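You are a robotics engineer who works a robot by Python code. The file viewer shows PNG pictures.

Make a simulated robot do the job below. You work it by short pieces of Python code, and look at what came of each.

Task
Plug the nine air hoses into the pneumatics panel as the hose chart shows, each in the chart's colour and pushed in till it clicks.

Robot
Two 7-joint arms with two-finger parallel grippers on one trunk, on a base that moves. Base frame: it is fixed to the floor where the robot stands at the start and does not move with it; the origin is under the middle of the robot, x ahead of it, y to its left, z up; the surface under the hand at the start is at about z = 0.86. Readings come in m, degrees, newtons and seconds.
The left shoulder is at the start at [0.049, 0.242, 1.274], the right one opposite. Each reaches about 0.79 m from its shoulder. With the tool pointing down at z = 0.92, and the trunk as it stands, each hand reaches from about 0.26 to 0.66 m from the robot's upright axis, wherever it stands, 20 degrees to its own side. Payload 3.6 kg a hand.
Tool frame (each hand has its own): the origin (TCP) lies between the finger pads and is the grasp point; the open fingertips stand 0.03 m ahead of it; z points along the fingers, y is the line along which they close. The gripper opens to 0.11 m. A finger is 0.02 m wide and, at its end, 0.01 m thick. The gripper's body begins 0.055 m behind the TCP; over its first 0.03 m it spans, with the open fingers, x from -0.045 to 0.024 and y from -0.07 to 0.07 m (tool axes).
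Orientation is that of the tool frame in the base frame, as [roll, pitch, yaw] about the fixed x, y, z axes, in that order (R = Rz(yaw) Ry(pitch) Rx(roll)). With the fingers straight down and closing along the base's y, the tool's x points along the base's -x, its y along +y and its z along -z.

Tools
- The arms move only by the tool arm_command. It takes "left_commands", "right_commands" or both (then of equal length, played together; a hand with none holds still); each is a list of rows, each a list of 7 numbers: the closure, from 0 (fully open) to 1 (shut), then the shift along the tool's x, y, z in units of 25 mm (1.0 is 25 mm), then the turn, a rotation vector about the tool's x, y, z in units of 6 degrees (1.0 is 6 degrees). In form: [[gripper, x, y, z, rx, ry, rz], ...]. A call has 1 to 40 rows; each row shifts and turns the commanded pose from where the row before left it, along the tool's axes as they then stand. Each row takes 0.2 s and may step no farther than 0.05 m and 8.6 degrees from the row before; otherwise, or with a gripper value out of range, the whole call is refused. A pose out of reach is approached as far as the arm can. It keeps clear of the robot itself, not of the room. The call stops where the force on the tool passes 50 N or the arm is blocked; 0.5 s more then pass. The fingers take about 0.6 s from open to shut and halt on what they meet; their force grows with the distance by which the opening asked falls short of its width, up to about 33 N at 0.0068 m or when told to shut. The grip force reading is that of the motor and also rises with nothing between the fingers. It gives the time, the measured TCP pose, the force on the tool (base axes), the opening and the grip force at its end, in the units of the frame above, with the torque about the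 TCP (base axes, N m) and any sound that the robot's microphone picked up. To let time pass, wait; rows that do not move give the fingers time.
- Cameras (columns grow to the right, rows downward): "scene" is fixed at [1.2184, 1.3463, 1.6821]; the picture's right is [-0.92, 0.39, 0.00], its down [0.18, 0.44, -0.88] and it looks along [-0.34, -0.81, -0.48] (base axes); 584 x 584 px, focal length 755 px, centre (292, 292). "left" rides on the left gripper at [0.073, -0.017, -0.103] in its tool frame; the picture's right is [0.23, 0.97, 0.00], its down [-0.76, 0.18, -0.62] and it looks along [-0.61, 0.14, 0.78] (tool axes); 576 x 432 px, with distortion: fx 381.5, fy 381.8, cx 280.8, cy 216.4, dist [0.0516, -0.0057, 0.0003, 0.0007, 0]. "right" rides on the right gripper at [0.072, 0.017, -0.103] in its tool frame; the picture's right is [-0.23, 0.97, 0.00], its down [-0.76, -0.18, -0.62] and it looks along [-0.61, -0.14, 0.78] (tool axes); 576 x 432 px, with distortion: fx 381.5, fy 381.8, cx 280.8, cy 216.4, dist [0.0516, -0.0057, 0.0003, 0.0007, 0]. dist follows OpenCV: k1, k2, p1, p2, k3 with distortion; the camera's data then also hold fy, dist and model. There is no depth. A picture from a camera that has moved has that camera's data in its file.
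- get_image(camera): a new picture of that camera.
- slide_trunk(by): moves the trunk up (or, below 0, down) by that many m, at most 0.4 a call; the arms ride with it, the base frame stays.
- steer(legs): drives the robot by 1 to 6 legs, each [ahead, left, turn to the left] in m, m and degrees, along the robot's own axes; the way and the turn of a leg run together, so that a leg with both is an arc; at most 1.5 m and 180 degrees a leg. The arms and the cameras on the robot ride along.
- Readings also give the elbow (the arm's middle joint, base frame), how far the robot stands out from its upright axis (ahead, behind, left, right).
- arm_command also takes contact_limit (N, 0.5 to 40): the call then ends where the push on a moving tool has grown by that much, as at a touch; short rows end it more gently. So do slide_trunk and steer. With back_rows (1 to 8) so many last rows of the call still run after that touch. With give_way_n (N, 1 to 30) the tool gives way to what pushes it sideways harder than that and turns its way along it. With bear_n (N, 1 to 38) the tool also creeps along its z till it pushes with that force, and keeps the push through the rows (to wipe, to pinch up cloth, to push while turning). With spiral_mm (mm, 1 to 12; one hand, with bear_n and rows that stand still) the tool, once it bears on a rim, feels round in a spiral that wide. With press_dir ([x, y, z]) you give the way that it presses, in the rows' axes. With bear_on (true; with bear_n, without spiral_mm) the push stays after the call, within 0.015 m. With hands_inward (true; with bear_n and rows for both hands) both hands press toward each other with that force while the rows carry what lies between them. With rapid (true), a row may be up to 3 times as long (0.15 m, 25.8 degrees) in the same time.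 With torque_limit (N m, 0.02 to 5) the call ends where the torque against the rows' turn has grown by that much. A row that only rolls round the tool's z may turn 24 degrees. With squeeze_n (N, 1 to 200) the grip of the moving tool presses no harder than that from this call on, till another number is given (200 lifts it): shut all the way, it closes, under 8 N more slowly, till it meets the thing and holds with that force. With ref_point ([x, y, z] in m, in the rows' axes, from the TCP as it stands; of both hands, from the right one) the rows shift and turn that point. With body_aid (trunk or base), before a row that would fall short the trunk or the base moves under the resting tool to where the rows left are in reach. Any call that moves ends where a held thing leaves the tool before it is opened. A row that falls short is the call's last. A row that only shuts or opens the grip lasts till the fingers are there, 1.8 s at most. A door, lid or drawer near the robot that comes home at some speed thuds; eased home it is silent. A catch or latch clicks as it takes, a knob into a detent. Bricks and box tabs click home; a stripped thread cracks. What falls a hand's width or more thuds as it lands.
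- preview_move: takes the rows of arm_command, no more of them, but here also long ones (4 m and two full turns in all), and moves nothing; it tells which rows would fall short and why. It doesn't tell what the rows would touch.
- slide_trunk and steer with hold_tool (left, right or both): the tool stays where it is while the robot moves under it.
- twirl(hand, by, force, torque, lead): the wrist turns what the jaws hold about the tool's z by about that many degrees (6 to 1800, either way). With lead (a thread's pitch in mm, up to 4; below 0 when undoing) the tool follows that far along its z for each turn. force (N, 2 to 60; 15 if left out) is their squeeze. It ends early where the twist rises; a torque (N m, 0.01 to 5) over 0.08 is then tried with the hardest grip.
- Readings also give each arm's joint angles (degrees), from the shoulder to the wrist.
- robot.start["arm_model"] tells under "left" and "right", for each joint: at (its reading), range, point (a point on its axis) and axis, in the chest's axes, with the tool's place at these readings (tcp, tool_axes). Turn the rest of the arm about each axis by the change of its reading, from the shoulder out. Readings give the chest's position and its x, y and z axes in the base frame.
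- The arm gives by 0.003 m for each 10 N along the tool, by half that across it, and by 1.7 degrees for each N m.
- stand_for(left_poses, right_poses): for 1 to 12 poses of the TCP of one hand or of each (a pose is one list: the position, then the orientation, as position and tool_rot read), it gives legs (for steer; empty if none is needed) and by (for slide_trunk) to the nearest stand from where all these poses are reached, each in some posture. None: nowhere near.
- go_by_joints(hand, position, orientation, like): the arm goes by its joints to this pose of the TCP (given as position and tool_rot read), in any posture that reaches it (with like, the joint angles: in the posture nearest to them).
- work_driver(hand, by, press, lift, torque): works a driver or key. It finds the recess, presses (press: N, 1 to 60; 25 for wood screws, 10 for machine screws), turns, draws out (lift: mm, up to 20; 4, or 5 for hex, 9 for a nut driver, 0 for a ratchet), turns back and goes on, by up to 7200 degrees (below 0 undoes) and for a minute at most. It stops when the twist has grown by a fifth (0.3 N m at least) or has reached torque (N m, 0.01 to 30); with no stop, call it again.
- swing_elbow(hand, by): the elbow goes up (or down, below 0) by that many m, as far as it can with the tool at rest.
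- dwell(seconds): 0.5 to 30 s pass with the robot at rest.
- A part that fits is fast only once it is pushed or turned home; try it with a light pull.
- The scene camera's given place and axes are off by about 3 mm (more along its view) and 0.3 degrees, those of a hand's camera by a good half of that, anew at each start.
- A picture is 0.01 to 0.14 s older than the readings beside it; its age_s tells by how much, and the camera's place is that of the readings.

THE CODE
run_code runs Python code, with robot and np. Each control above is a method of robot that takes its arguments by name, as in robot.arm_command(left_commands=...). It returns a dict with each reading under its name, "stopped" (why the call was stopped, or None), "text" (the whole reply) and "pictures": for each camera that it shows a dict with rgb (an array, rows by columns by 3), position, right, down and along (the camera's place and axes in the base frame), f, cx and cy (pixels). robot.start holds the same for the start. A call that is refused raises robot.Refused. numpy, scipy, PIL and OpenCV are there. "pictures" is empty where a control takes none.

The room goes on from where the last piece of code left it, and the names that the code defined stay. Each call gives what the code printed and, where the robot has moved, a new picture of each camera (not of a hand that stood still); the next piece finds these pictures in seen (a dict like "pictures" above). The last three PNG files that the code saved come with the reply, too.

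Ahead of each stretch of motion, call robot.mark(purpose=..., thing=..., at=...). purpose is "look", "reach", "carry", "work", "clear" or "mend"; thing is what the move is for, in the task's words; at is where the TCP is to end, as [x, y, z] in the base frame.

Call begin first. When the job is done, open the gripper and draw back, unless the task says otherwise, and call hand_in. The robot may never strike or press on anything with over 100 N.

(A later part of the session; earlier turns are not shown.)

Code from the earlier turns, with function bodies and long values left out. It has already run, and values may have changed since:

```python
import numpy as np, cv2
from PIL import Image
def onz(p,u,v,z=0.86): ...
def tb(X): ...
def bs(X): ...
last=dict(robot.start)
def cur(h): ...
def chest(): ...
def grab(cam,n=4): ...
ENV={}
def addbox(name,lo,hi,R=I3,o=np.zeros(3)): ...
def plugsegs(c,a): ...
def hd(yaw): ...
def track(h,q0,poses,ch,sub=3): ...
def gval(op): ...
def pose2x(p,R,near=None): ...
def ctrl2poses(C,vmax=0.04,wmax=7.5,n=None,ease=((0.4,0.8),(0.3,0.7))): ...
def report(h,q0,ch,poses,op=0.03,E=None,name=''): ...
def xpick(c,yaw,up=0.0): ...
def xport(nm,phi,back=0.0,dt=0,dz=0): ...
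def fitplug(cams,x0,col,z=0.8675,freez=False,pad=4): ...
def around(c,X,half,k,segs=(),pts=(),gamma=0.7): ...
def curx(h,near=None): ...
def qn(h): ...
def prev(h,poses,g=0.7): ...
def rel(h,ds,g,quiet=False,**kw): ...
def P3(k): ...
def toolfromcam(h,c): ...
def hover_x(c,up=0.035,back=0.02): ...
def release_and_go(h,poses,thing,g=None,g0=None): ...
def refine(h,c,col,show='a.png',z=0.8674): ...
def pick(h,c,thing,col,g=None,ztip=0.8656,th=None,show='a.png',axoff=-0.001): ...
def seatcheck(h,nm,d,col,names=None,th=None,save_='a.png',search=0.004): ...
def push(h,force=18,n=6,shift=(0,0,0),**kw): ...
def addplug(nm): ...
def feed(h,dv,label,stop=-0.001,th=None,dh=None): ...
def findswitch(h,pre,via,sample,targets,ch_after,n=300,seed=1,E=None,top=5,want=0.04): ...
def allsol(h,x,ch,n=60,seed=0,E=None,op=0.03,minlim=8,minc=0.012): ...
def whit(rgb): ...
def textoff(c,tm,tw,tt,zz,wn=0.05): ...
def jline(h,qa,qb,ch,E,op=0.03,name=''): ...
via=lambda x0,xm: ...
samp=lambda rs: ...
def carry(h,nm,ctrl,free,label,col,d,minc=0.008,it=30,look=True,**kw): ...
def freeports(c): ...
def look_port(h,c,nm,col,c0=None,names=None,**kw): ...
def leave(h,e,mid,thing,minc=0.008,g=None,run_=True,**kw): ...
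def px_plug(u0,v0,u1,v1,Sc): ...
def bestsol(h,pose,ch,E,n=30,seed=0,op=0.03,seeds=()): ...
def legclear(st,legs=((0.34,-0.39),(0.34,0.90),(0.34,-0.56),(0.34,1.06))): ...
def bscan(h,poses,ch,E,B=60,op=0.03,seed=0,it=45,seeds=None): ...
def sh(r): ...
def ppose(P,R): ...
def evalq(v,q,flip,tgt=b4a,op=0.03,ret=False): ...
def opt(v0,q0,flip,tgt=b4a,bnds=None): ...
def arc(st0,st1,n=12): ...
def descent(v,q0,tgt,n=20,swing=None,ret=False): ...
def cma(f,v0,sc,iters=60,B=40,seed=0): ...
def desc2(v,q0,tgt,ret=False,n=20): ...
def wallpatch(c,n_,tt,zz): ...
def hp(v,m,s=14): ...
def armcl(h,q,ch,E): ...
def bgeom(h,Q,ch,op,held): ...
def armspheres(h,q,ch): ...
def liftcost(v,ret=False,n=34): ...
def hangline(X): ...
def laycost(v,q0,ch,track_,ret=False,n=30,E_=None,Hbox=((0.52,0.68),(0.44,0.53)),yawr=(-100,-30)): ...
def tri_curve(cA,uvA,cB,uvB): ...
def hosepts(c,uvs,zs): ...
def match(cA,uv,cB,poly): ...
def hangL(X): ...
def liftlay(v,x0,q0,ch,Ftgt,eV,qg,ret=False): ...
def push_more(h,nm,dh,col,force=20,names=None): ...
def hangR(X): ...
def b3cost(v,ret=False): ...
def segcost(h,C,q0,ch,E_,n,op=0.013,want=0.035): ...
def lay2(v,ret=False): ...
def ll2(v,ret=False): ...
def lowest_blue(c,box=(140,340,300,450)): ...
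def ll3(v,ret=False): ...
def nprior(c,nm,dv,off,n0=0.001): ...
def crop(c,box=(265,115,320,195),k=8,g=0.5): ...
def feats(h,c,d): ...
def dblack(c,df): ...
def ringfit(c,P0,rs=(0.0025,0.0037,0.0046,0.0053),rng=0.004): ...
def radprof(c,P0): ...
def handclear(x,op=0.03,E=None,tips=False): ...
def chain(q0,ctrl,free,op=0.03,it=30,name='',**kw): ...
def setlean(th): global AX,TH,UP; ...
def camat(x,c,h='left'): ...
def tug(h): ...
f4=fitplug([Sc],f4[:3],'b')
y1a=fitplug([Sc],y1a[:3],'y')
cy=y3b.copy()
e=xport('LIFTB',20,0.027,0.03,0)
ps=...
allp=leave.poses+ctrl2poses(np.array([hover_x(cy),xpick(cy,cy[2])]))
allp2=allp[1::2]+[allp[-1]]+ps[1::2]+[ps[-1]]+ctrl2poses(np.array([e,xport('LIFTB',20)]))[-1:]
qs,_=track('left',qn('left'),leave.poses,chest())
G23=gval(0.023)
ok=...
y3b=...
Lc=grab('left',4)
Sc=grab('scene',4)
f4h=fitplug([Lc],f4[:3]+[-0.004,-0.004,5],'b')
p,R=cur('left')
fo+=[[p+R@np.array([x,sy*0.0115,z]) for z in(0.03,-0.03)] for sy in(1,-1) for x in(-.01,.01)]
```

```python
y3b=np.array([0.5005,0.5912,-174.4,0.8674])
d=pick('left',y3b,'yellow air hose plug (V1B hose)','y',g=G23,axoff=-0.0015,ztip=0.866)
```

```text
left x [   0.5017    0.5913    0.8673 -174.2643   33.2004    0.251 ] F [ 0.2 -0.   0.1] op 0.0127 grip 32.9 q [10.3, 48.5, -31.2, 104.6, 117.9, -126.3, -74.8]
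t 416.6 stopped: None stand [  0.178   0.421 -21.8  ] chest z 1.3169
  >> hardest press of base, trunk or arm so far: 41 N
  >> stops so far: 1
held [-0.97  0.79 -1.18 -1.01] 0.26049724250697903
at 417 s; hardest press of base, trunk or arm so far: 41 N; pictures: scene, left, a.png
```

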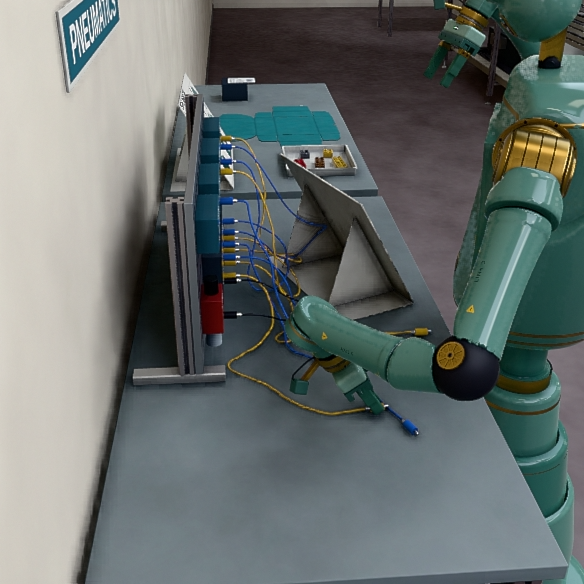

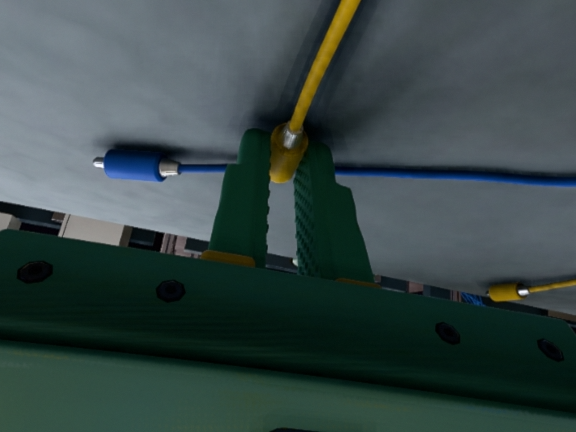

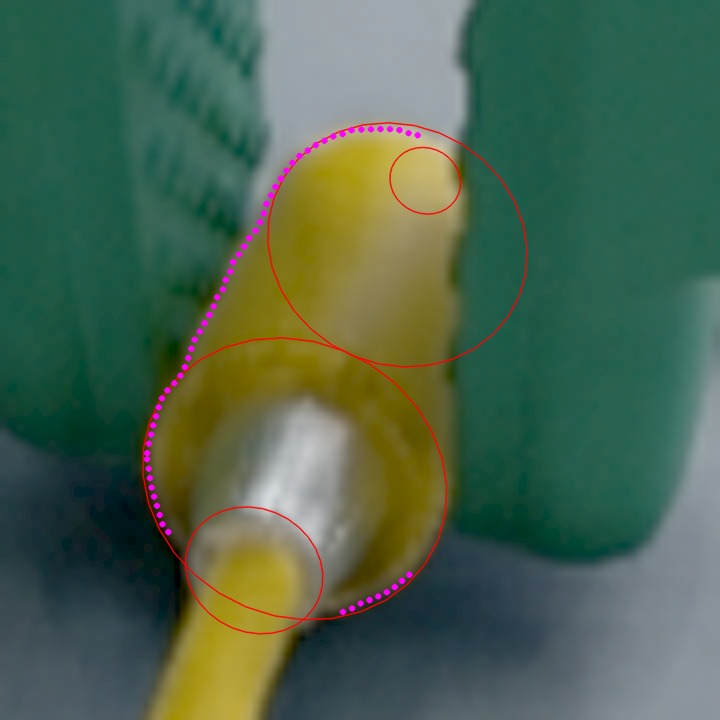

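```python
addbox('hoseLA',[0.70,0.25,1.10],[0.74,0.30,1.134])
e=xport('LIFTB',18,0.029,0.031,0.0)
x0=curx('left',near=-174)
r=carry('left','LIFTB',[x0+[0.003,0,0.04,2,0,0],[0.55,0.54,1.04,-112,27,7],[0.62,0.37,1.17,-42,29,16],e+[-0.04,0.03,0.02,-6,0,0],e],[1,2],'yellow air hose plug to LIFT B','y',d,want=0.018,sig=[0.015,0.02,0.01,10,6,8])
```

```text
LIFTB: n=28 err=0.0000 clear=(0.0083, 'hoseLA', 'finger')@27 body=0.125 lim=15(j4) step=10 q6min=102 q=[  73.   12.  -65.   89.   72. -112.  127.] el=[0.59 0.56 1.22]
[[   0.501    0.592    0.868 -174.229   33.192    0.196]
 [   0.505    0.591    0.907 -172.264   33.2      0.251]
 [   0.551    0.538    1.04  -112.21    26.741    7.042]
 [   0.625    0.327    1.201  -31.024   27.61    19.574]
 [   0.693    0.254    1.151   -6.      33.      18.   ]
 [   0.733    0.224    1.131    0.      33.      18.   ]]
[(0.0121, 'hoseLA'), (0.0083, 'hoseLA')]
left x [ 0.7336  0.2241  1.1316 -0.1527 33.5945 18.2525] F [ 0.3 -0.5 -0.6] op 0.0125 grip 32.8 q [73.0, 12.4, -64.9, 90.7, 71.9, -112.5, 127.7]
t 422.8 stopped: None stand [  0.178   0.421 -21.8  ] chest z 1.3166
  >> hardest press of base, trunk or arm so far: 41 N
  >> stops so far: 1
{'LIFTB': (21.1, 0.99, [-0.8, 1.5])}
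off [ 0.     -0.8271  1.461 ] res 0.0 held [-0.79  0.79 -1.18 -2.34] 0.57 axis [ 0.9995 -0.0097 -0.0297] nose->port mm [ 20.35 -31.93   1.23]
at 423 s; hardest press of base, trunk or arm so far: 41 N; pictures: scene, left, a.png
```

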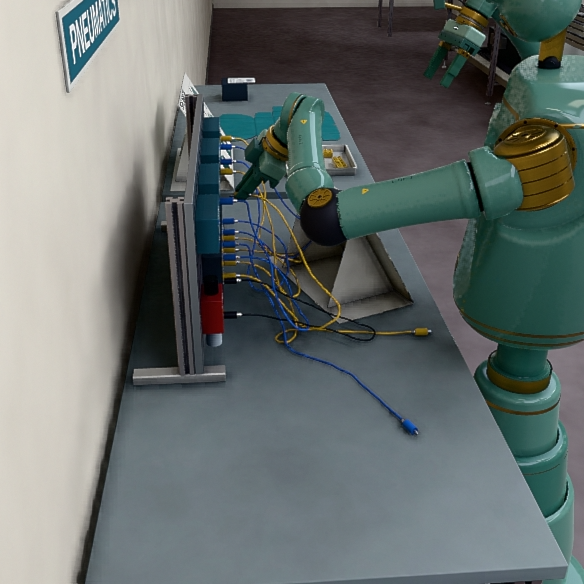

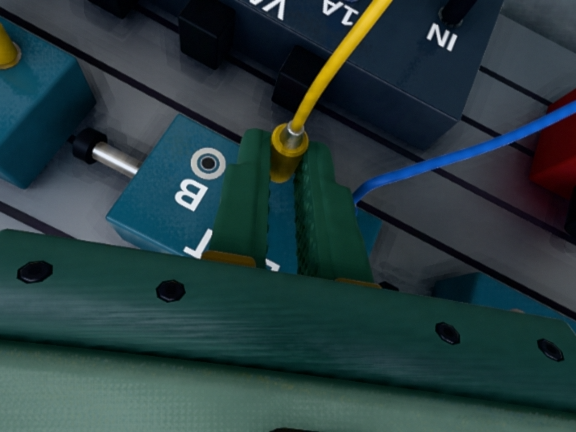

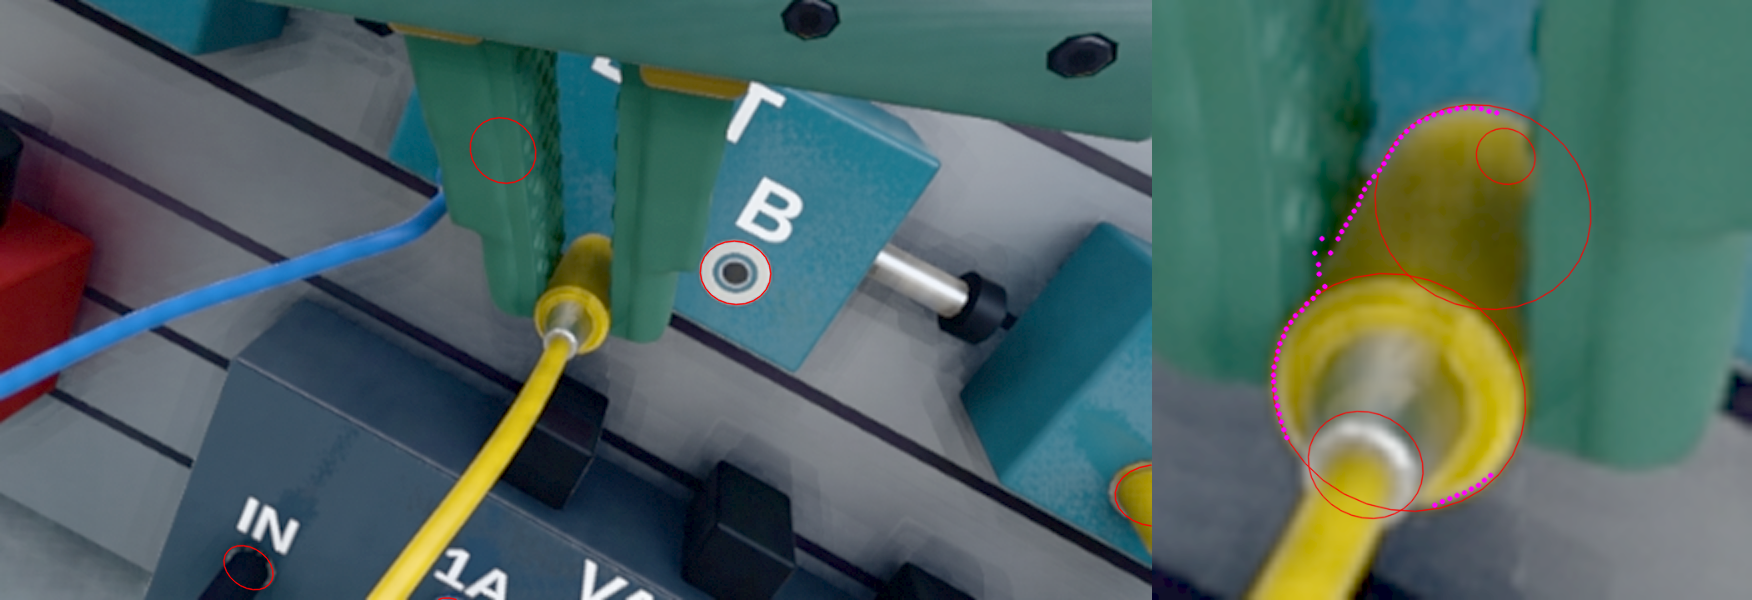

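```python
dv,dh,off=r;Lc=grab('left',3);print(radprof(Lc,P3('LIFTB')+off))
dv2,off2=nprior(Lc,'LIFTB',dv,off);print(dv2,off2)
def insert(h,nm,dv,dh,col,label,names=None,force=17):
    o=feed(h,dv,label,dh=dh)
    if o['stopped']: return False
    ok='snap' in o['text'];F=tb(o[h+'_contact_force'])
    o=push(h,force,7,(0,np.clip(F[1],-3,3)*0.0002,np.clip(F[2],-3,3)*0.0002))
    ok=(ok or 'snap' in o['text']) and 'pop' not in o['text']
    if ok:
        o=tug(h);ok='pop' not in o['text'];addplug(nm)
    seatcheck(h,nm,dh,col,names=names);return ok
def tug(h):
    f0=-tb(last[h+'_contact_force'])[0];dn=np.clip((f0+2.5)/1800,0.002,0.011)
    return rel(h,[[-dn/3,0,0]]*3,1)
ok=insert('left','LIFTB',dv2,dh,'y','yellow air hose plug into LIFT B',names=['GATEB']);print(ok)
```

```text
[3.08 4.02 5.44 8.47]
[ 0.0214 -0.0321  0.0008] [ 0.001  -0.001   0.0011]
left x [ 0.753   0.1928  1.1327  0.1644 33.0924 17.9148] F [-2.9  3.1 -1.6] op 0.0125 grip 32.9 q [75.4, 6.0, -64.7, 77.9, 68.8, -106.6, 120.9]
t 424.5 stopped: None stand [  0.177   0.421 -21.8  ] chest z 1.3166
  >> hardest press of base, trunk or arm so far: 41 N
  >> stops so far: 1
left x [ 0.7626  0.1915  1.1328 -0.0766 32.5769 18.0124] F [-10.3   4.2  -1.6] op 0.0125 grip 32.4 q [75.8, 5.9, -64.3, 75.6, 68.5, -104.5, 118.1]
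t 426.4 stopped: None stand [  0.178   0.421 -21.8  ] chest z 1.3163
  >> heard: snap
  >> hardest press of base, trunk or arm so far: 41 N
  >> stops so far: 1
left x [ 0.7627  0.1916  1.1327 -0.0043 33.4551 18.106 ] F [ 2.4 -0.9  0.1] op 0.0126 grip 33.1 q [75.5, 6.0, -64.5, 76.8, 67.8, -105.1, 119.3]
t 427.2 stopped: None stand [  0.178   0.421 -21.8  ] chest z 1.3164
  >> hardest press of base, trunk or arm so far: 41 N
  >> stops so far: 1
{} off [0. 0. 0.] nose->port mm [-8.58 -0.16 -1.4 ] axis [ 1.    -0.009 -0.029]
True
at 427 s; hardest press of base, trunk or arm so far: 41 N; pictures: scene, left, a.png
```

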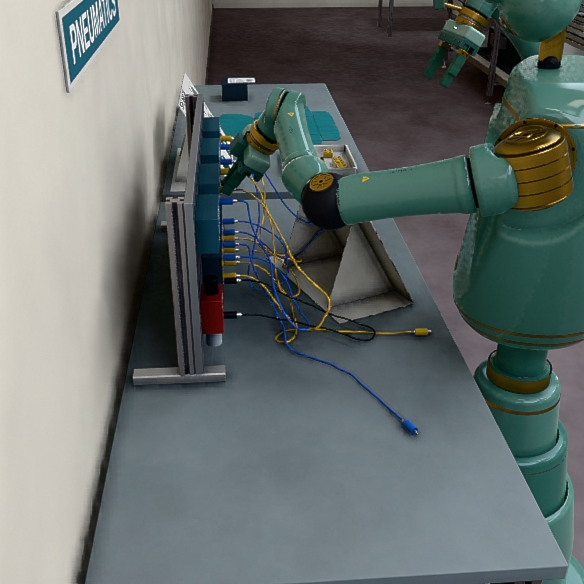

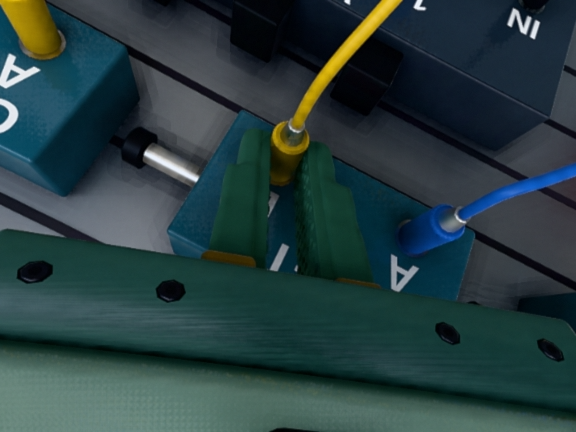

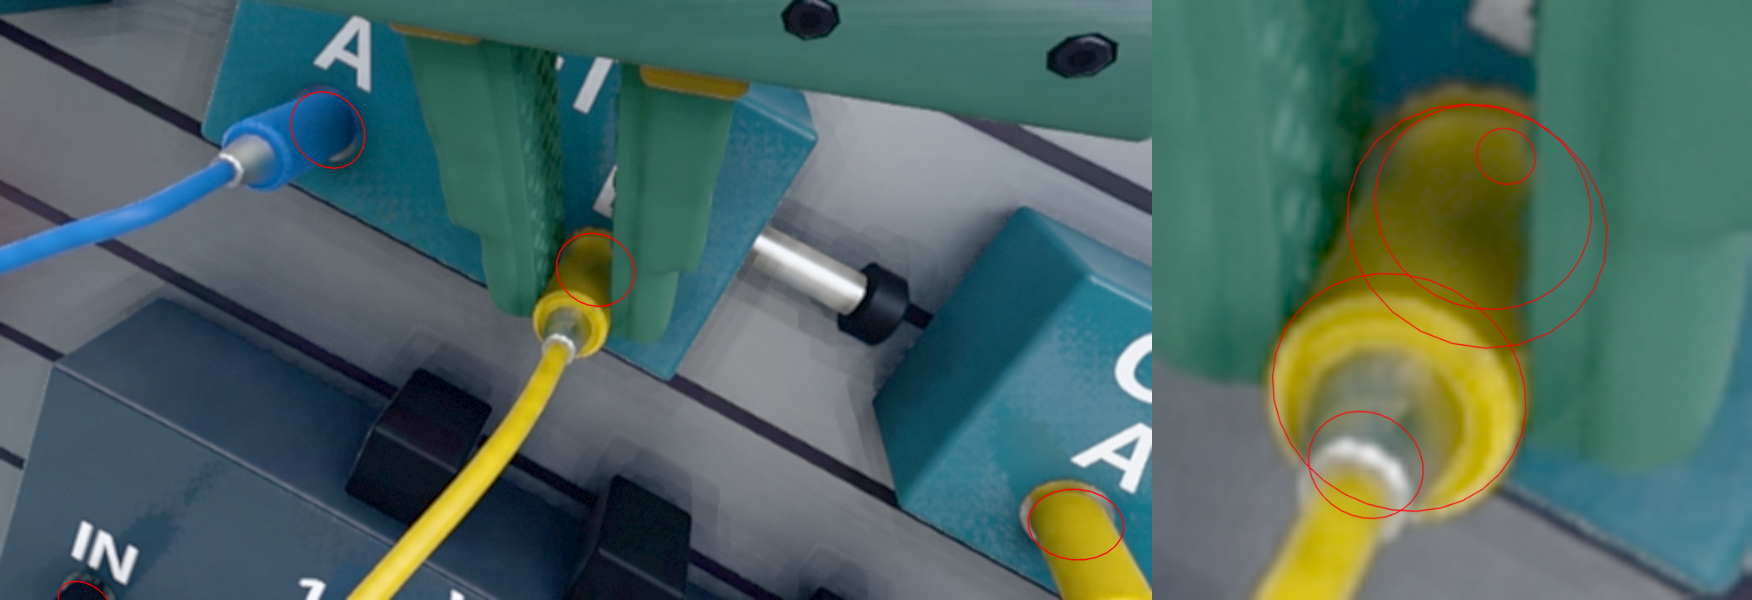

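```python
f4=np.array([0.458,0.6495,115,0.8674])
x0=curx('left',near=0);r1=x0+[-0.027,0.013,0.04,0,0,0]
for yw in(100,108,115):
    for ln in(33,22,12):
        e=np.array([f4[0],f4[1],0.8656,yw,ln,0]);hv=e+[0.008,-0.018,0.035,0,0,0]
        ps=ctrl2poses(np.array([x0,r1,[0.66,0.36,1.17,15,25,15],[0.52,0.56,1.04,70,20,5],hv,e]))
        report('left',qn('left'),chest(),ps,name=f'{yw} {ln}')
for yw in(-245,-235):
    e=np.array([f4[0],f4[1],0.8656,yw,33,0]);hv=e+[0.008,-0.018,0.035,0,0,0]
    ps=ctrl2poses(np.array([x0,r1,[0.66,0.36,1.19,-45,25,15],[0.52,0.56,1.04,-150,20,5],hv,e]))
    report('left',qn('left'),chest(),ps,name=f'{yw}')
```

```text
100 33: n=19 err=0.3203 clear=(0.0251, 'hoseLA', 'finger')@0 body=-0.046 lim=2(j1) step=52 q6min=28 q=[ 168.  -18. -145.  138.  162.  -61.  170.] el=[0.36 0.49 1.59]
100 22: n=19 err=0.2321 clear=(0.0187, 'table', 'finger')@17 body=-0.110 lim=2(j3) step=59 q6min=18 q=[ 106.  106. -145.  117.   78.  -84.  170.] el=[0.36 0.94 1.28]
100 12: n=19 err=0.7615 clear=(-0.011, 'table', 'finger')@16 body=-0.097 lim=2(j1) step=143 q6min=14 q=[ 168.  -21. -112.  129.   46. -162.  170.] el=[0.33 0.47 1.58]
108 33: n=20 err=0.3067 clear=(0.0251, 'hoseLA', 'finger')@0 body=-0.066 lim=2(j1) step=58 q6min=24 q=[ 168.  -21. -145.  141.  162.  -58.  170.] el=[0.35 0.47 1.58]
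108 22: n=20 err=0.3040 clear=(0.025, 'hoseLA', 'finger')@0 body=-0.084 lim=2(j2) step=100 q6min=20 q=[ 148.  145. -145.  140.   71. -162.  170.] el=[0.26 0.85 1.1 ]
108 12: n=20 err=0.3206 clear=(0.025, 'hoseLA', 'finger')@0 body=-0.079 lim=2(j3) step=85 q6min=7 q=[ 143.  142. -145.  129.   89. -132.  170.] el=[0.26 0.87 1.12]
115 33: n=21 err=0.3072 clear=(0.025, 'hoseLA', 'finger')@0 body=-0.056 lim=2(j1) step=50 q6min=24 q=[ 168.  -21. -145.  142.  162.  -60.  170.] el=[0.35 0.47 1.58]
115 22: n=21 err=0.4049 clear=(0.025, 'hoseLA', 'finger')@0 body=-0.070 lim=2(j2) step=133 q6min=22 q=[ 147.  145. -143.  142.   67. -162.  169.] el=[0.26 0.86 1.1 ]
115 12: n=21 err=0.3651 clear=(0.025, 'hoseLA', 'finger')@0 body=-0.046 lim=2(j1) step=273 q6min=10 q=[ -64.  120.   17.  138. -130.   75.   21.] el=[0.55 0.82 1.35]
-245: n=36 err=0.0000 clear=(0.0248, 'table', 'finger')@35 body=0.123 lim=2(j6) step=9 q6min=108 q=[  11.   49.  -50.  121.  115. -162.  -94.] el=[0.43 0.82 1.1 ]
-235: n=35 err=0.0000 clear=(0.0248, 'cyls', 'finger')@0 body=0.134 lim=2(j6) step=9 q6min=108 q=[   7.   48.  -43.  119.  119. -162.  -89.] el=[0.42 0.82 1.09]
at 427 s; hardest press of base, trunk or arm so far: 41 N; pictures: none, as the robot has not moved
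```

```python
addbox('hoseLB',[0.62,0.18,0.90],[0.74,0.44,1.134]);addbox('blackloop',[0.45,0.27,0.86],[0.75,0.43,0.97])
xh=hover_x(f4,up=0.06,back=0.03)
sol=allsol('left',xh,chest(),n=120,minlim=12);tg=[s[0] for s in sol if s[0][5]>0 and s[0][4]<0];tg.sort(key=lambda q:q[0]);print(np.round(tg))
tg=[tg[i] for i in np.unique(np.linspace(0,len(tg)-1,3).round().astype(int))]
p,R=cur('left');pre=[(p-R[:,2]*0.03*f,R) for f in(0.35,1.0)]
def via(x0,xm):
    a=x0.copy();a[:3]+=-tb(R[:,2])*0.025;return [a]
def sample(rs): return np.array([rs.uniform(0.5,0.72),rs.uniform(0.35,0.8),rs.uniform(1.1,1.3),rs.uniform(-10,50),rs.uniform(10,70),rs.uniform(-30,30)])
out=findswitch('left',pre,via,sample,tg,chest(),n=400)
```

```text
[[  63.   54. -101.  127. -152.  126.   -8.]
 [  64.   54. -102.  127. -151.  125.   -8.]
 [  64.   54. -103.  127. -151.  124.   -7.]
 [  72.   53. -111.  127. -144.  117.   -2.]
 [  81.   50. -123.  127. -136.  107.    5.]
 [  88.   46. -131.  127. -130.   99.   10.]]
52.6 [ 0.61  0.45  1.23  8.24 11.77 24.2 ] [  77.   56.  -46.  134.  128. -121.  147.] [  64.   54. -103.  127. -151.  124.   -7.] clear 0.043 0.029 dev 0.196 9
52.6 [ 0.61  0.45  1.23  8.24 11.77 24.2 ] [  77.   56.  -46.  134.  128. -121.  147.] [  63.   54. -101.  127. -152.  126.   -8.] clear 0.043 0.029 dev 0.195 9
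56.5 [ 0.64  0.44  1.25 -6.01 25.62 18.29] [  83.   52.  -50.  132.  125. -128.  138.] [  64.   54. -103.  127. -151.  124.   -7.] clear 0.045 0.027 dev 0.206 9
56.8 [ 0.64  0.44  1.25 -6.01 25.62 18.29] [  83.   52.  -50.  132.  125. -128.  138.] [  63.   54. -101.  127. -152.  126.   -8.] clear 0.045 0.026 dev 0.205 9
57.2 [ 0.61  0.45  1.23  8.24 11.77 24.2 ] [  77.   56.  -46.  134.  128. -121.  147.] [  88.   46. -131.  127. -130.   99.   10.] clear 0.043 0.031 dev 0.221 9
at 427 s; hardest press of base, trunk or arm so far: 41 N; pictures: none, as the robot has not moved
```

```python
ENV.pop('hoseLB');ENV.pop('blackloop')
addbox('hoseLB',[0.67,0.18,1.0],[0.74,0.30,1.134])
for ln in(24,16):
    setlean(ln);print('lean',ln)
    cf=f4.copy();cf[2]=-241;hv=hover_x(cf,0.033,0.012)
    leave('left',hv,[[0.65,0.34,1.19,-45,20,15],[0.53,0.55,1.06,-150,15,8]],'b',app=np.array([0.005,-0.014,0.035,10,0,0]),run_=False,it=25,retreat=0.025,ext=0.015,want=0.018)
    q1=track('left',qn('left'),leave.poses,chest())[0][-1]
    q2=report('left',q1,chest(),ctrl2poses(np.array([hv,xpick(cf,cf[2])])),name='down')
    e=xport('GATEB',20,0.029,0.033,0.002)
    q3,ps=chain(q2,[xpick(cf,cf[2]+3,0.04),[0.52,0.60,1.03,-160,15,5],[0.63,0.50,1.13,-60,18,15],e+[-0.03,0.03,0.01,-8,0,0],e],[1,2],op=0.013,name='GATEB',it=25)
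    q4=report('left',q3,chest(),ctrl2poses(np.array([e,xport('GATEB',20)])),op=0.013,name='in')
    cy=y1a.copy();cy[2]=-178;hv=hover_x(cy,0.033,0.012)
    q5,ps=chain(q4,[xport('GATEB',20)+[-0.02,0.013,0.04,0,0,0],[0.62,0.46,1.17,-45,15,15],[0.45,0.44,1.05,-130,15,10],hv+[0.003,0.015,0.035,8,0,0],hv],[1,2],name='y1a',it=25)
    q6=report('left',q5,chest(),ctrl2poses(np.array([hv,xpick(cy,cy[2])])),name='down')
    e=xport('GATEA',20,0.029,0.033,0.002)
    q7,ps=chain(q6,[xpick(cy,cy[2]+3,0.04),[0.43,0.44,1.04,-130,15,5],[0.6,0.50,1.13,-50,18,15],e+[-0.03,0.02,0.01,-8,0,0],e],[1,2],op=0.013,name='GATEA',it=25)
    q8=report('left',q7,chest(),ctrl2poses(np.array([e,xport('GATEA',20)])),op=0.013,name='in')
setlean(33)
```

```text
lean 24
leave: n=36 err=0.0000 clear=(0.014, 'hoseLB', 'finger')@0 body=0.120 lim=12(j4) step=10 q6min=97 q=[  14.   58.  -51.  131.  106. -142. -102.] el=[0.45 0.84 1.14]
[[   0.749    0.198    1.153   -0.004   33.455   18.106]
 [   0.741    0.202    1.164   -0.004   33.455   18.106]
 [   0.656    0.343    1.181  -47.888   40.045    4.88 ]
 [   0.524    0.549    1.042 -140.885   19.161   -6.901]
 [   0.469    0.625    0.935 -231.      24.       0.   ]
 [   0.464    0.639    0.9   -241.      24.       0.   ]]
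[(0, 0.0144, 'hoseLB')]
NOT RUN
down: n=3 err=0.0000 clear=(0.0299, 'table', 'finger')@2 body=0.113 lim=14(j4) step=6 q6min=135 q=[   7.   56.  -47.  127.   95. -135. -112.] el=[0.43 0.85 1.12]
[[   0.458    0.649    0.867 -241.      24.       0.   ]
 [   0.458    0.65     0.907 -238.      24.       0.   ]
 [   0.518    0.601    1.028 -159.374   20.683    5.501]
 [   0.628    0.503    1.131  -58.976   23.186   13.812]
 [   0.703    0.43     1.143   -8.      24.      20.   ]
 [   0.733    0.4      1.133    0.      24.      20.   ]]
GATEB: n=35 err=0.0000 clear=(0.0412, 'cyls', 'finger')@34 body=0.119 lim=13(j4) step=10 q6min=94 q=[  68.   45.  -57.  114.   91. -106.  119.] el=[0.59 0.74 1.23]
in: n=3 err=0.0000 clear=(0.0122, 'cyls', 'finger')@2 body=0.191 lim=32(j4) step=5 q6min=105 q=[  70.   38.  -58.  104.   88. -105.  114.] el=[0.6  0.7  1.23]
[[   0.762    0.367    1.131    0.      24.      20.   ]
 [   0.742    0.38     1.171    0.      24.      20.   ]
 [   0.622    0.458    1.167  -49.834   20.117   14.417]
 [   0.489    0.432    1.039 -142.268   25.642    9.898]
 [   0.384    0.364    0.935 -170.      24.       0.   ]
 [   0.381    0.349    0.9   -178.      24.       0.   ]]
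y1a: n=27 err=0.0000 clear=(0.0196, 'cyls', 'finger')@0 body=0.029 lim=17(j4) step=7 q6min=105 q=[  28.   16.  -63.  111.  103. -131.  -33.] el=[0.46 0.64 1.04]
down: n=3 err=0.0000 clear=(0.0299, 'table', 'finger')@2 body=0.025 lim=34(j4) step=4 q6min=128 q=[  23.   15.  -62.  107.   95. -128.  -40.] el=[0.43 0.64 1.03]
[[   0.369    0.348    0.867 -178.      24.       0.   ]
 [   0.369    0.348    0.907 -175.      24.       0.   ]
 [   0.488    0.426    1.014 -137.266   29.051    9.279]
 [   0.603    0.5      1.128  -52.363   21.52    15.216]
 [   0.703    0.485    1.143   -8.      24.      20.   ]
 [   0.733    0.465    1.133    0.      24.      20.   ]]
GATEA: n=26 err=0.0000 clear=(0.0412, 'cyls', 'finger')@25 body=0.029 lim=12(j4) step=8 q6min=98 q=[  57.   54.  -43.  120.   94. -108.  112.] el=[0.56 0.79 1.21]
in: n=3 err=0.0000 clear=(0.0122, 'cyls', 'finger')@2 body=0.204 lim=27(j4) step=5 q6min=108 q=[  60.   46.  -45.  111.   91. -109.  110.] el=[0.57 0.75 1.2 ]
lean 16
leave: n=36 err=0.0000 clear=(0.014, 'hoseLB', 'finger')@0 body=0.112 lim=7(j4) step=9 q6min=107 q=[  -6.   53.  -28.  136.   96. -141. -113.] el=[0.39 0.86 1.12]
[[   0.749    0.198    1.153   -0.004   33.455   18.106]
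 [   0.741    0.202    1.164   -0.004   33.455   18.106]
 [   0.652    0.341    1.185  -51.656   32.276    5.62 ]
 [   0.537    0.548    1.052 -144.144   20.612   -4.44 ]
 [   0.469    0.625    0.935 -231.      16.       0.   ]
 [   0.464    0.639    0.9   -241.      16.       0.   ]]
[(0, 0.0144, 'hoseLB')]
NOT RUN
down: n=3 err=0.0000 clear=(0.0328, 'table', 'finger')@2 body=0.105 lim=9(j4) step=6 q6min=134 q=[ -13.   49.  -24.  131.   84. -134. -125.] el=[0.36 0.85 1.1 ]
[[   0.458    0.649    0.867 -241.      16.       0.   ]
 [   0.458    0.65     0.907 -238.      16.       0.   ]
 [   0.529    0.604    1.021 -157.516   19.182   -0.548]
 [   0.629    0.503    1.13   -58.656   21.441   16.316]
 [   0.703    0.43     1.143   -8.      16.      20.   ]
 [   0.733    0.4      1.133    0.      16.      20.   ]]
GATEB: n=35 err=0.0000 clear=(0.0367, 'cyls', 'finger')@34 body=0.111 lim=9(j4) step=9 q6min=105 q=[  67.   43.  -53.  108.  101. -110.  114.] el=[0.59 0.73 1.23]
in: n=3 err=0.0000 clear=(0.0077, 'cyls', 'finger')@2 body=0.220 lim=39(j4) step=5 q6min=109 q=[  69.   36.  -53.   98.   98. -109.  110.] el=[0.6  0.69 1.22]
[[   0.762    0.367    1.131    0.      16.      20.   ]
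 [   0.742    0.38     1.171    0.      16.      20.   ]
 [   0.624    0.459    1.145  -43.285   27.785   11.069]
 [   0.506    0.423    1.018 -148.238   26.594    1.233]
 [   0.384    0.364    0.935 -170.      16.       0.   ]
 [   0.381    0.349    0.9   -178.      16.       0.   ]]
y1a: n=26 err=0.0000 clear=(0.0159, 'cyls', 'finger')@0 body=0.017 lim=14(j4) step=8 q6min=104 q=[  31.   17.  -69.  115.   97. -131.  -27.] el=[0.47 0.63 1.05]
down: n=3 err=0.0000 clear=(0.0328, 'table', 'finger')@2 body=0.001 lim=30(j4) step=4 q6min=127 q=[  25.   15.  -68.  111.   88. -127.  -34.] el=[0.44 0.64 1.03]
[[   0.369    0.348    0.867 -178.      16.       0.   ]
 [   0.369    0.348    0.907 -175.      16.       0.   ]
 [   0.504    0.415    1.    -141.985   26.919    9.74 ]
 [   0.601    0.498    1.127  -52.384   19.577   16.724]
 [   0.703    0.485    1.143   -8.      16.      20.   ]
 [   0.733    0.465    1.133    0.      16.      20.   ]]
GATEA: n=26 err=0.0000 clear=(0.0367, 'cyls', 'finger')@25 body=0.007 lim=16(j4) step=8 q6min=101 q=[  63.   54.  -48.  113.  104. -106.  107.] el=[0.56 0.79 1.23]
in: n=3 err=0.0000 clear=(0.0077, 'cyls', 'finger')@2 body=0.234 lim=33(j4) step=5 q6min=107 q=[  66.   47.  -50.  104.  101. -107.  105.] el=[0.58 0.75 1.23]
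at 427 s; hardest press of base, trunk or arm so far: 41 N; pictures: none, as the robot has not moved
```

```python
setlean(24)
cf=f4.copy();cf[2]=-242;hv=hover_x(cf,0.033,0.012)
ok=leave('left',hv,[[0.655,0.343,1.18,-48,34,8],[0.525,0.55,1.045,-142,20,-3]],'b',app=np.array([0.005,-0.014,0.035,10,0,0]),run_=False,it=30,retreat=0.025,ext=0.015,want=0.018)
ps=leave.poses;dn=ctrl2poses(np.array([hv,xpick(cf,-245)]))
q1=track('left',qn('left'),ps,chest())[0][-1];q2=report('left',q1,chest(),dn,name='down')
e=xport('GATEB',20,0.029,0.033,0.002)
cp=ctrl2poses(np.array([xpick(cf,-245),xpick(cf,-242,0.04),[0.518,0.601,1.028,-160,21,5.5],[0.628,0.503,1.131,-59,23,14],e+[-0.03,0.03,0.01,-8,0,0],e]))
print(prev('left',ps+dn),prev('left',ps[1::2]+dn[-1:]+cp[1::2]+cp[-1:],0.75))
```

```text
leave: n=36 err=0.0000 clear=(0.014, 'hoseLB', 'finger')@0 body=0.118 lim=12(j4) step=10 q6min=93 q=[  16.   58.  -52.  131.  106. -141. -103.] el=[0.45 0.84 1.14]
[[   0.749    0.198    1.153   -0.004   33.455   18.106]
 [   0.741    0.202    1.164   -0.004   33.455   18.106]
 [   0.66     0.343    1.182  -50.689   42.165    5.849]
 [   0.522    0.549    1.044 -139.807   22.225   -7.815]
 [   0.469    0.625    0.935 -232.      24.       0.   ]
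 [   0.464    0.639    0.9   -242.      24.       0.   ]]
[(0, 0.0144, 'hoseLB')]
NOT RUN
down: n=3 err=0.0000 clear=(0.0299, 'table', 'finger')@2 body=0.107 lim=14(j4) step=6 q6min=136 q=[   8.   56.  -50.  128.   94. -136. -114.] el=[0.43 0.84 1.12]
True True
at 427 s; hardest press of base, trunk or arm so far: 41 N; pictures: scene
```

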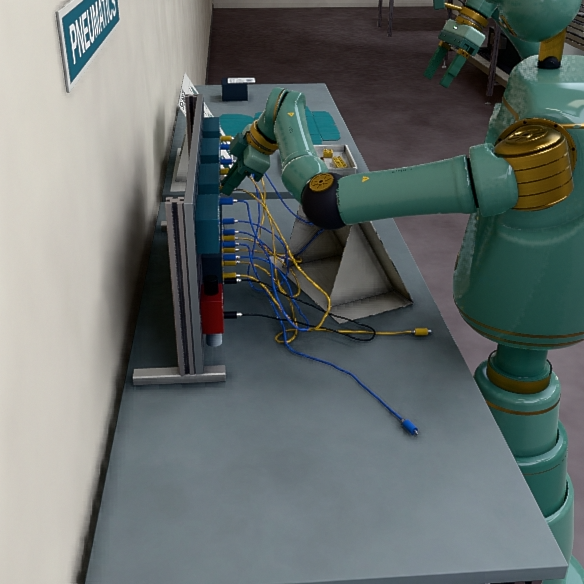

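```python
o=release_and_go('left',ps,'blue air hose plug (V2A hose)')
if not o['stopped']: f4=refine('left',[f4[0],f4[1],-245],'b')
```

```text
left x [  0.4634   0.64     0.9063 117.822   24.0003  -0.2741] F [-0.   0.1  0.1] op 0.0306 grip 0.1 q [14.8, 57.9, -50.8, 132.1, 108.2, -143.1, -101.7]
t 435.5 stopped: None stand [  0.178   0.421 -21.8  ] chest z 1.3174
  >> hardest press of base, trunk or arm so far: 41 N
  >> stops so far: 1
plug [   0.4544    0.6506 -245.5079    0.8674] was [   0.458     0.6495 -245.    ]
at 435 s; hardest press of base, trunk or arm so far: 41 N; pictures: scene, left, a.png
```

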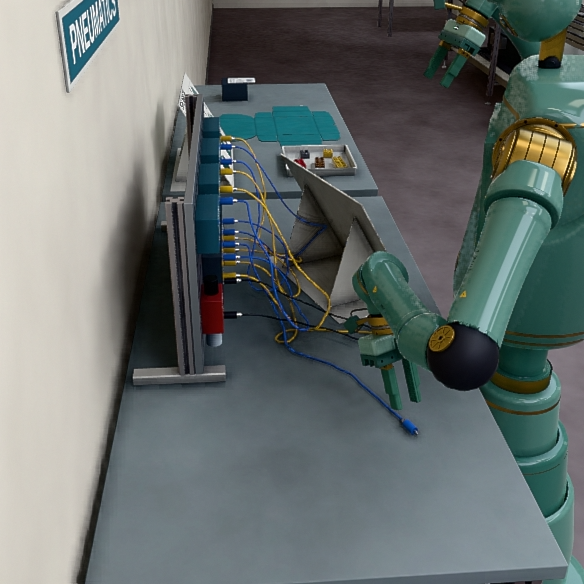

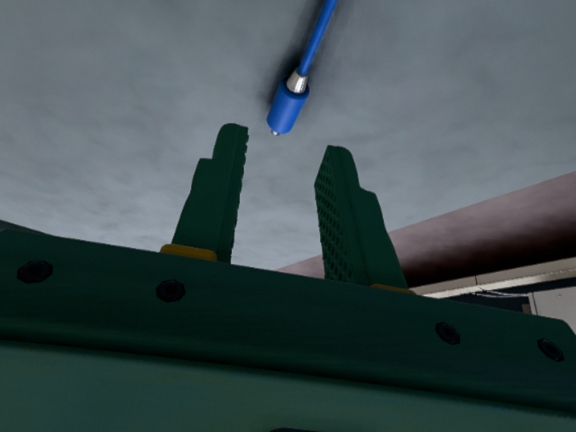

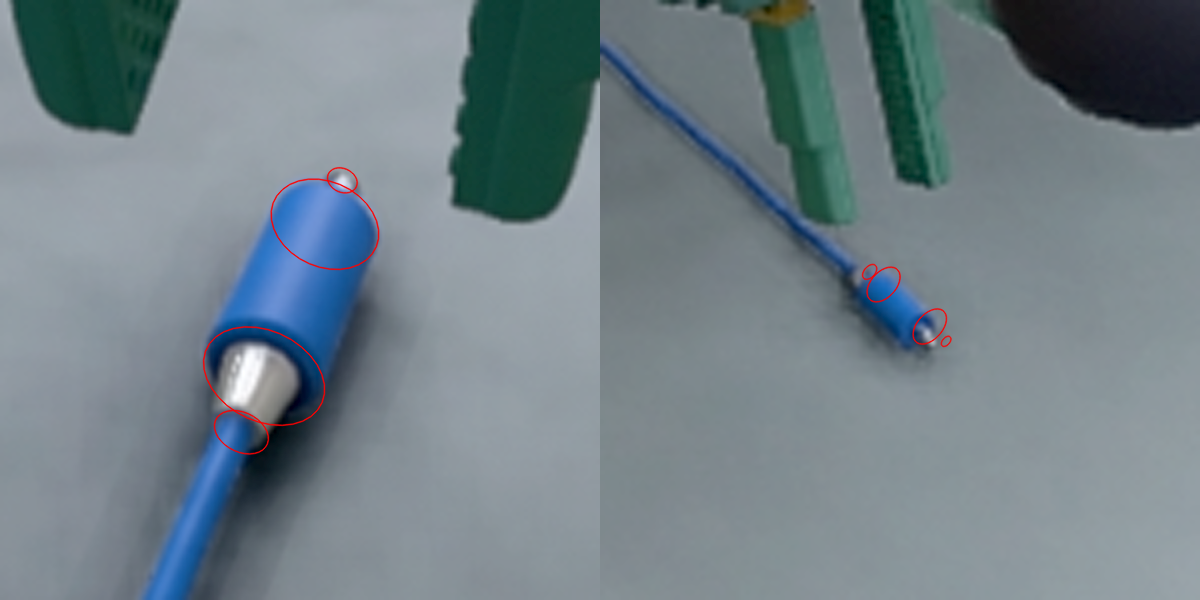

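```python
print(o['text'][:1500])
o2=robot.get_image(camera='left');print(o2['text'][:700])
Lc=grab('left',3);p,R=toolfromcam('left',Lc);print(pose2x(p,R,near=-242), tb(ps[-1][0]),tb(cur('left')[0]))
```

```text
time: 435.5
left_position: [0.6415, 0.4524, 0.9337]
left_tool_rot: [179.7, 24.0, -80.4]
left_contact_force: [0.0, 0.1, 0.1]
left_torque: [0.0, 0.02, 0.0]
left_opening: 0.0306
left_grip_force: 0.1
left_joint angles: [14.8, 57.9, -50.8, 132.1, 108.2, -143.1, -101.7]
left_elbow: [0.6903, 0.6605, 1.1368]
right_position: [0.2422, -0.1212, 1.3179]
right_tool_rot: [179.9, -29.9, -7.6]
right_contact_force: [-0.4, -0.2, 0.1]
right_torque: [0.03, -0.01, 0.0]
right_opening: 0.0776
right_grip_force: 0.1
right_joint angles: [140.0, 105.6, -86.5, 132.9, -110.2, 129.0, -41.7]
right_elbow: [-0.0534, -0.0803, 1.2756]
left joints allow a turn about the tool's z of: [80.0, -280.0]
trunk travel left (down, up): [-0.43, 0.333]
robot x, y, heading: [0.2995, 0.3448, -39.9]
stands out: [0.317, 0.298, 0.566, 0.614]
chest position: [0.3146, 0.3313, 1.3174]
chest axes: [[0.7659, -0.6405, -0.0565], [0.6415, 0.7671, 0.0001], [0.0433, -0.0363, 0.9984]]
hardest press of base, trunk or arm so far: 41 N
stops so far: 1
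taken
[   0.4626    0.6398    0.9064 -242.198    24.3266   -0.362 ] [0.4694 0.6281 0.9278] [0.4692 0.6293 0.9337]
at 435 s; hardest press of base, trunk or arm so far: 41 N; pictures: none, as the robot has not moved
```

```python
cf=f4.copy();cf[2]=-244.5
d=pick('left',cf,'blue air hose plug (V2A hose)','b',ztip=0.865,axoff=-0.0025)
```

```text
left x [  0.4544   0.649    0.8649 115.6     24.2      0.    ] F [ 0.5 -0.3  1.5] op 0.0127 grip 32.8 q [4.9, 53.9, -46.2, 127.2, 94.4, -138.5, -112.8]
t 437.2 stopped: None stand [  0.178   0.421 -21.8  ] chest z 1.3169
  >> hardest press of base, trunk or arm so far: 41 N
  >> stops so far: 1
held [1.02 0.81 1.68 0.49] 0.1812750399969315
at 437 s; hardest press of base, trunk or arm so far: 41 N; pictures: scene, left, a.png
```

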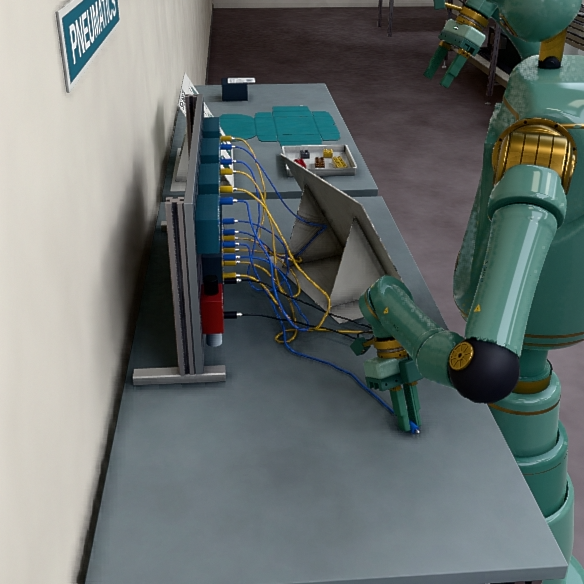

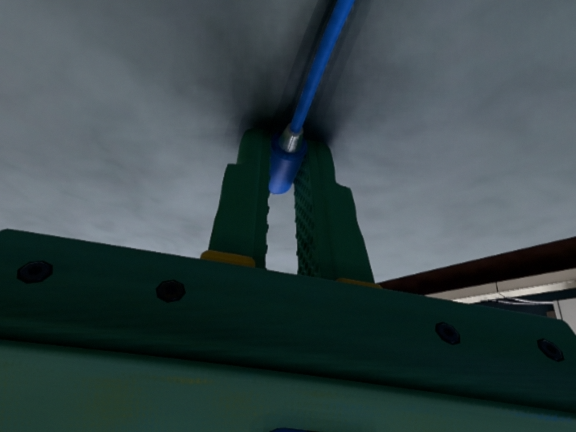

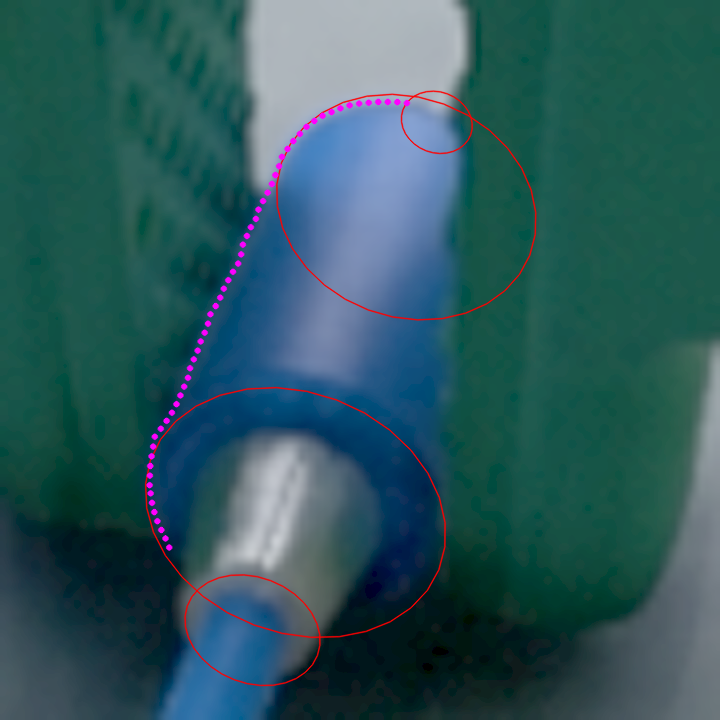

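```python
x0=curx('left',near=-245);e=xport('GATEB',20,0.029,0.033,0.002)
r=carry('left','GATEB',[x0+[0.008,-0.016,0.04,5,0,0],[0.545,0.555,1.01,-162,22,5],[0.635,0.49,1.11,-60,23,14],e+[-0.03,0.03,0.005,-8,0,0],e],[1,2],'blue air hose plug to GATE B','b',d,want=0.018,sig=[0.008,0.008,0.008,10,6,8])
```

```text
GATEB: n=37 err=0.0000 clear=(0.0401, 'table', 'finger')@0 body=0.112 lim=15(j4) step=9 q6min=91 q=[  69.   45.  -58.  114.   91. -105.  118.] el=[0.59 0.74 1.23]
[[   0.454    0.649    0.865 -244.299   24.142   -0.064]
 [   0.462    0.633    0.905 -239.4     24.2      0.   ]
 [   0.545    0.555    1.01  -162.435   23.747    5.116]
 [   0.635    0.49     1.11   -59.641   24.442   14.058]
 [   0.703    0.43     1.138   -8.      24.      20.   ]
 [   0.733    0.4      1.133    0.      24.      20.   ]]
[]
left x [ 0.7326  0.3976  1.1316 -0.282  24.1627 20.1419] F [ 0.6  0.7 -0.2] op 0.0127 grip 33.0 q [69.1, 45.7, -58.4, 114.4, 91.0, -104.9, 118.1]
t 445.0 stopped: None stand [  0.178   0.421 -21.8  ] chest z 1.3152
  >> hardest press of base, trunk or arm so far: 41 N
  >> stops so far: 1
{'GATEB': (12.5, 0.91, [0.3, 0.8])}
off [-0.      0.3492  0.7944] res 0.0 held [ 1.23  0.8   1.61 -1.59] 0.66 axis [ 0.9996 -0.0129 -0.0234] nose->port mm [ 18.78 -33.11  -3.04]
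at 445 s; hardest press of base, trunk or arm so far: 41 N; pictures: scene, left, a.png
```

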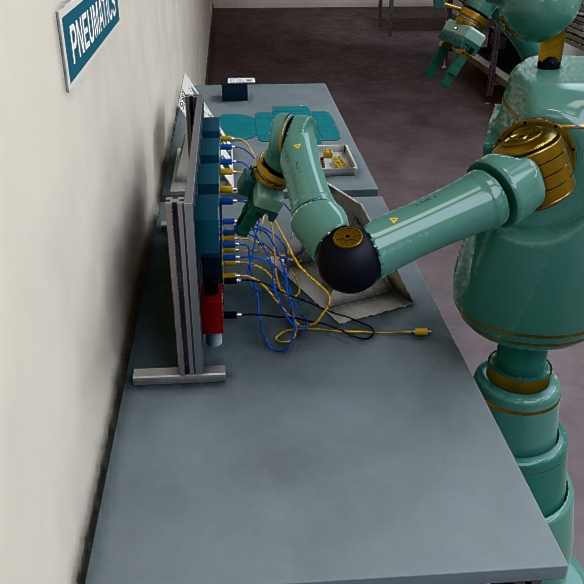

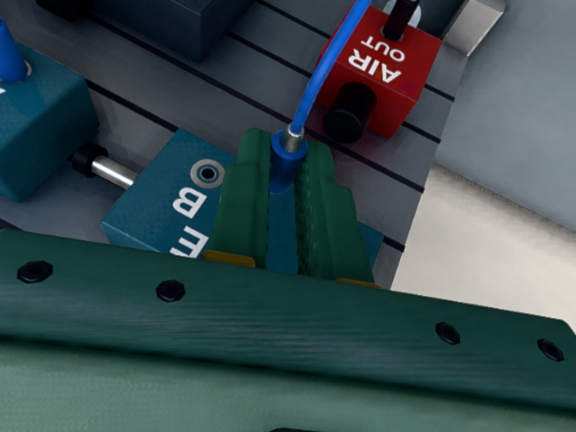

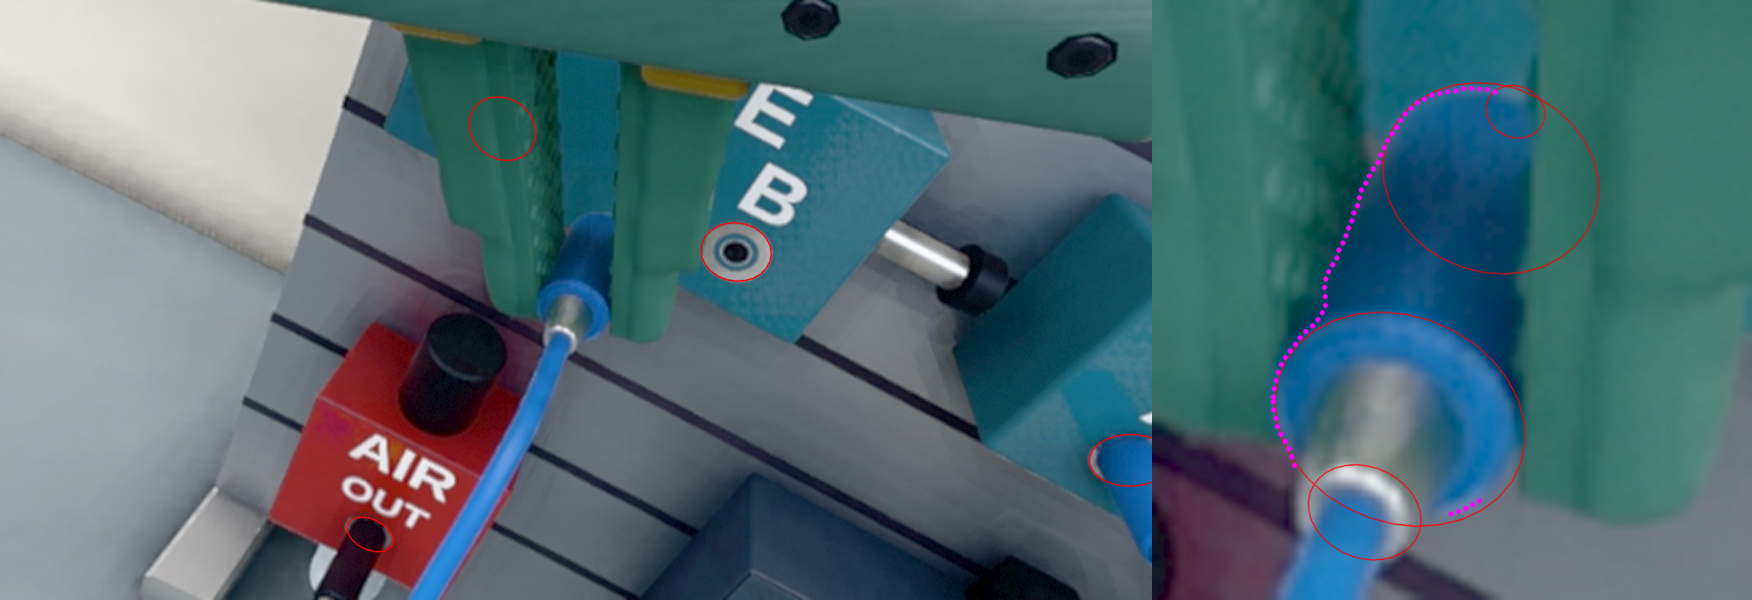

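```python
dv,dh,off=r;Lc=grab('left',3);print(radprof(Lc,P3('GATEB')+off))
dv2,off2=nprior(Lc,'GATEB',dv,off,n0=0.0005);print(dv2,off2)
ok=insert('left','GATEB',dv2,dh,'b','blue air hose plug into GATE B',names=['GATEA']);print(ok)
```

```text
[3.13 4.06 5.46 8.46]
[ 0.0193 -0.0333 -0.0033] [0.0005 0.0002 0.0005]
left x [ 0.7515  0.3674  1.13   -0.287  23.8172 20.0045] F [-2.9  2.6 -2.3] op 0.0127 grip 32.9 q [70.8, 38.9, -59.6, 106.0, 89.1, -104.7, 116.0]
t 446.5 stopped: None stand [  0.177   0.421 -21.8  ] chest z 1.3156
  >> hardest press of base, trunk or arm so far: 41 N
  >> stops so far: 1
left x [ 0.7582  0.3669  1.1301 -0.151  23.712  20.0194] F [-9.9  0.4 -0.4] op 0.0127 grip 33.1 q [70.9, 38.5, -59.3, 104.1, 88.9, -104.0, 114.3]
t 448.2 stopped: None stand [  0.178   0.421 -21.8  ] chest z 1.315
  >> heard: snap
  >> hardest press of base, trunk or arm so far: 41 N
  >> stops so far: 1
left x [ 0.7583  0.3668  1.1299  0.0256 24.2529 20.0354] F [ 3.5 -1.1  1.1] op 0.0127 grip 33.1 q [70.8, 38.7, -59.4, 105.2, 88.1, -104.2, 115.4]
t 448.9 stopped: None stand [  0.178   0.421 -21.8  ] chest z 1.3155
  >> hardest press of base, trunk or arm so far: 41 N
  >> stops so far: 1
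{'GATEA': (18.9, 0.94)} off [ 0.   1.6 -1.3] nose->port mm [-6.89  1.12 -1.5 ] axis [ 1.    -0.007 -0.02 ]
True
at 449 s; hardest press of base, trunk or arm so far: 41 N; pictures: scene, left, a.png
```

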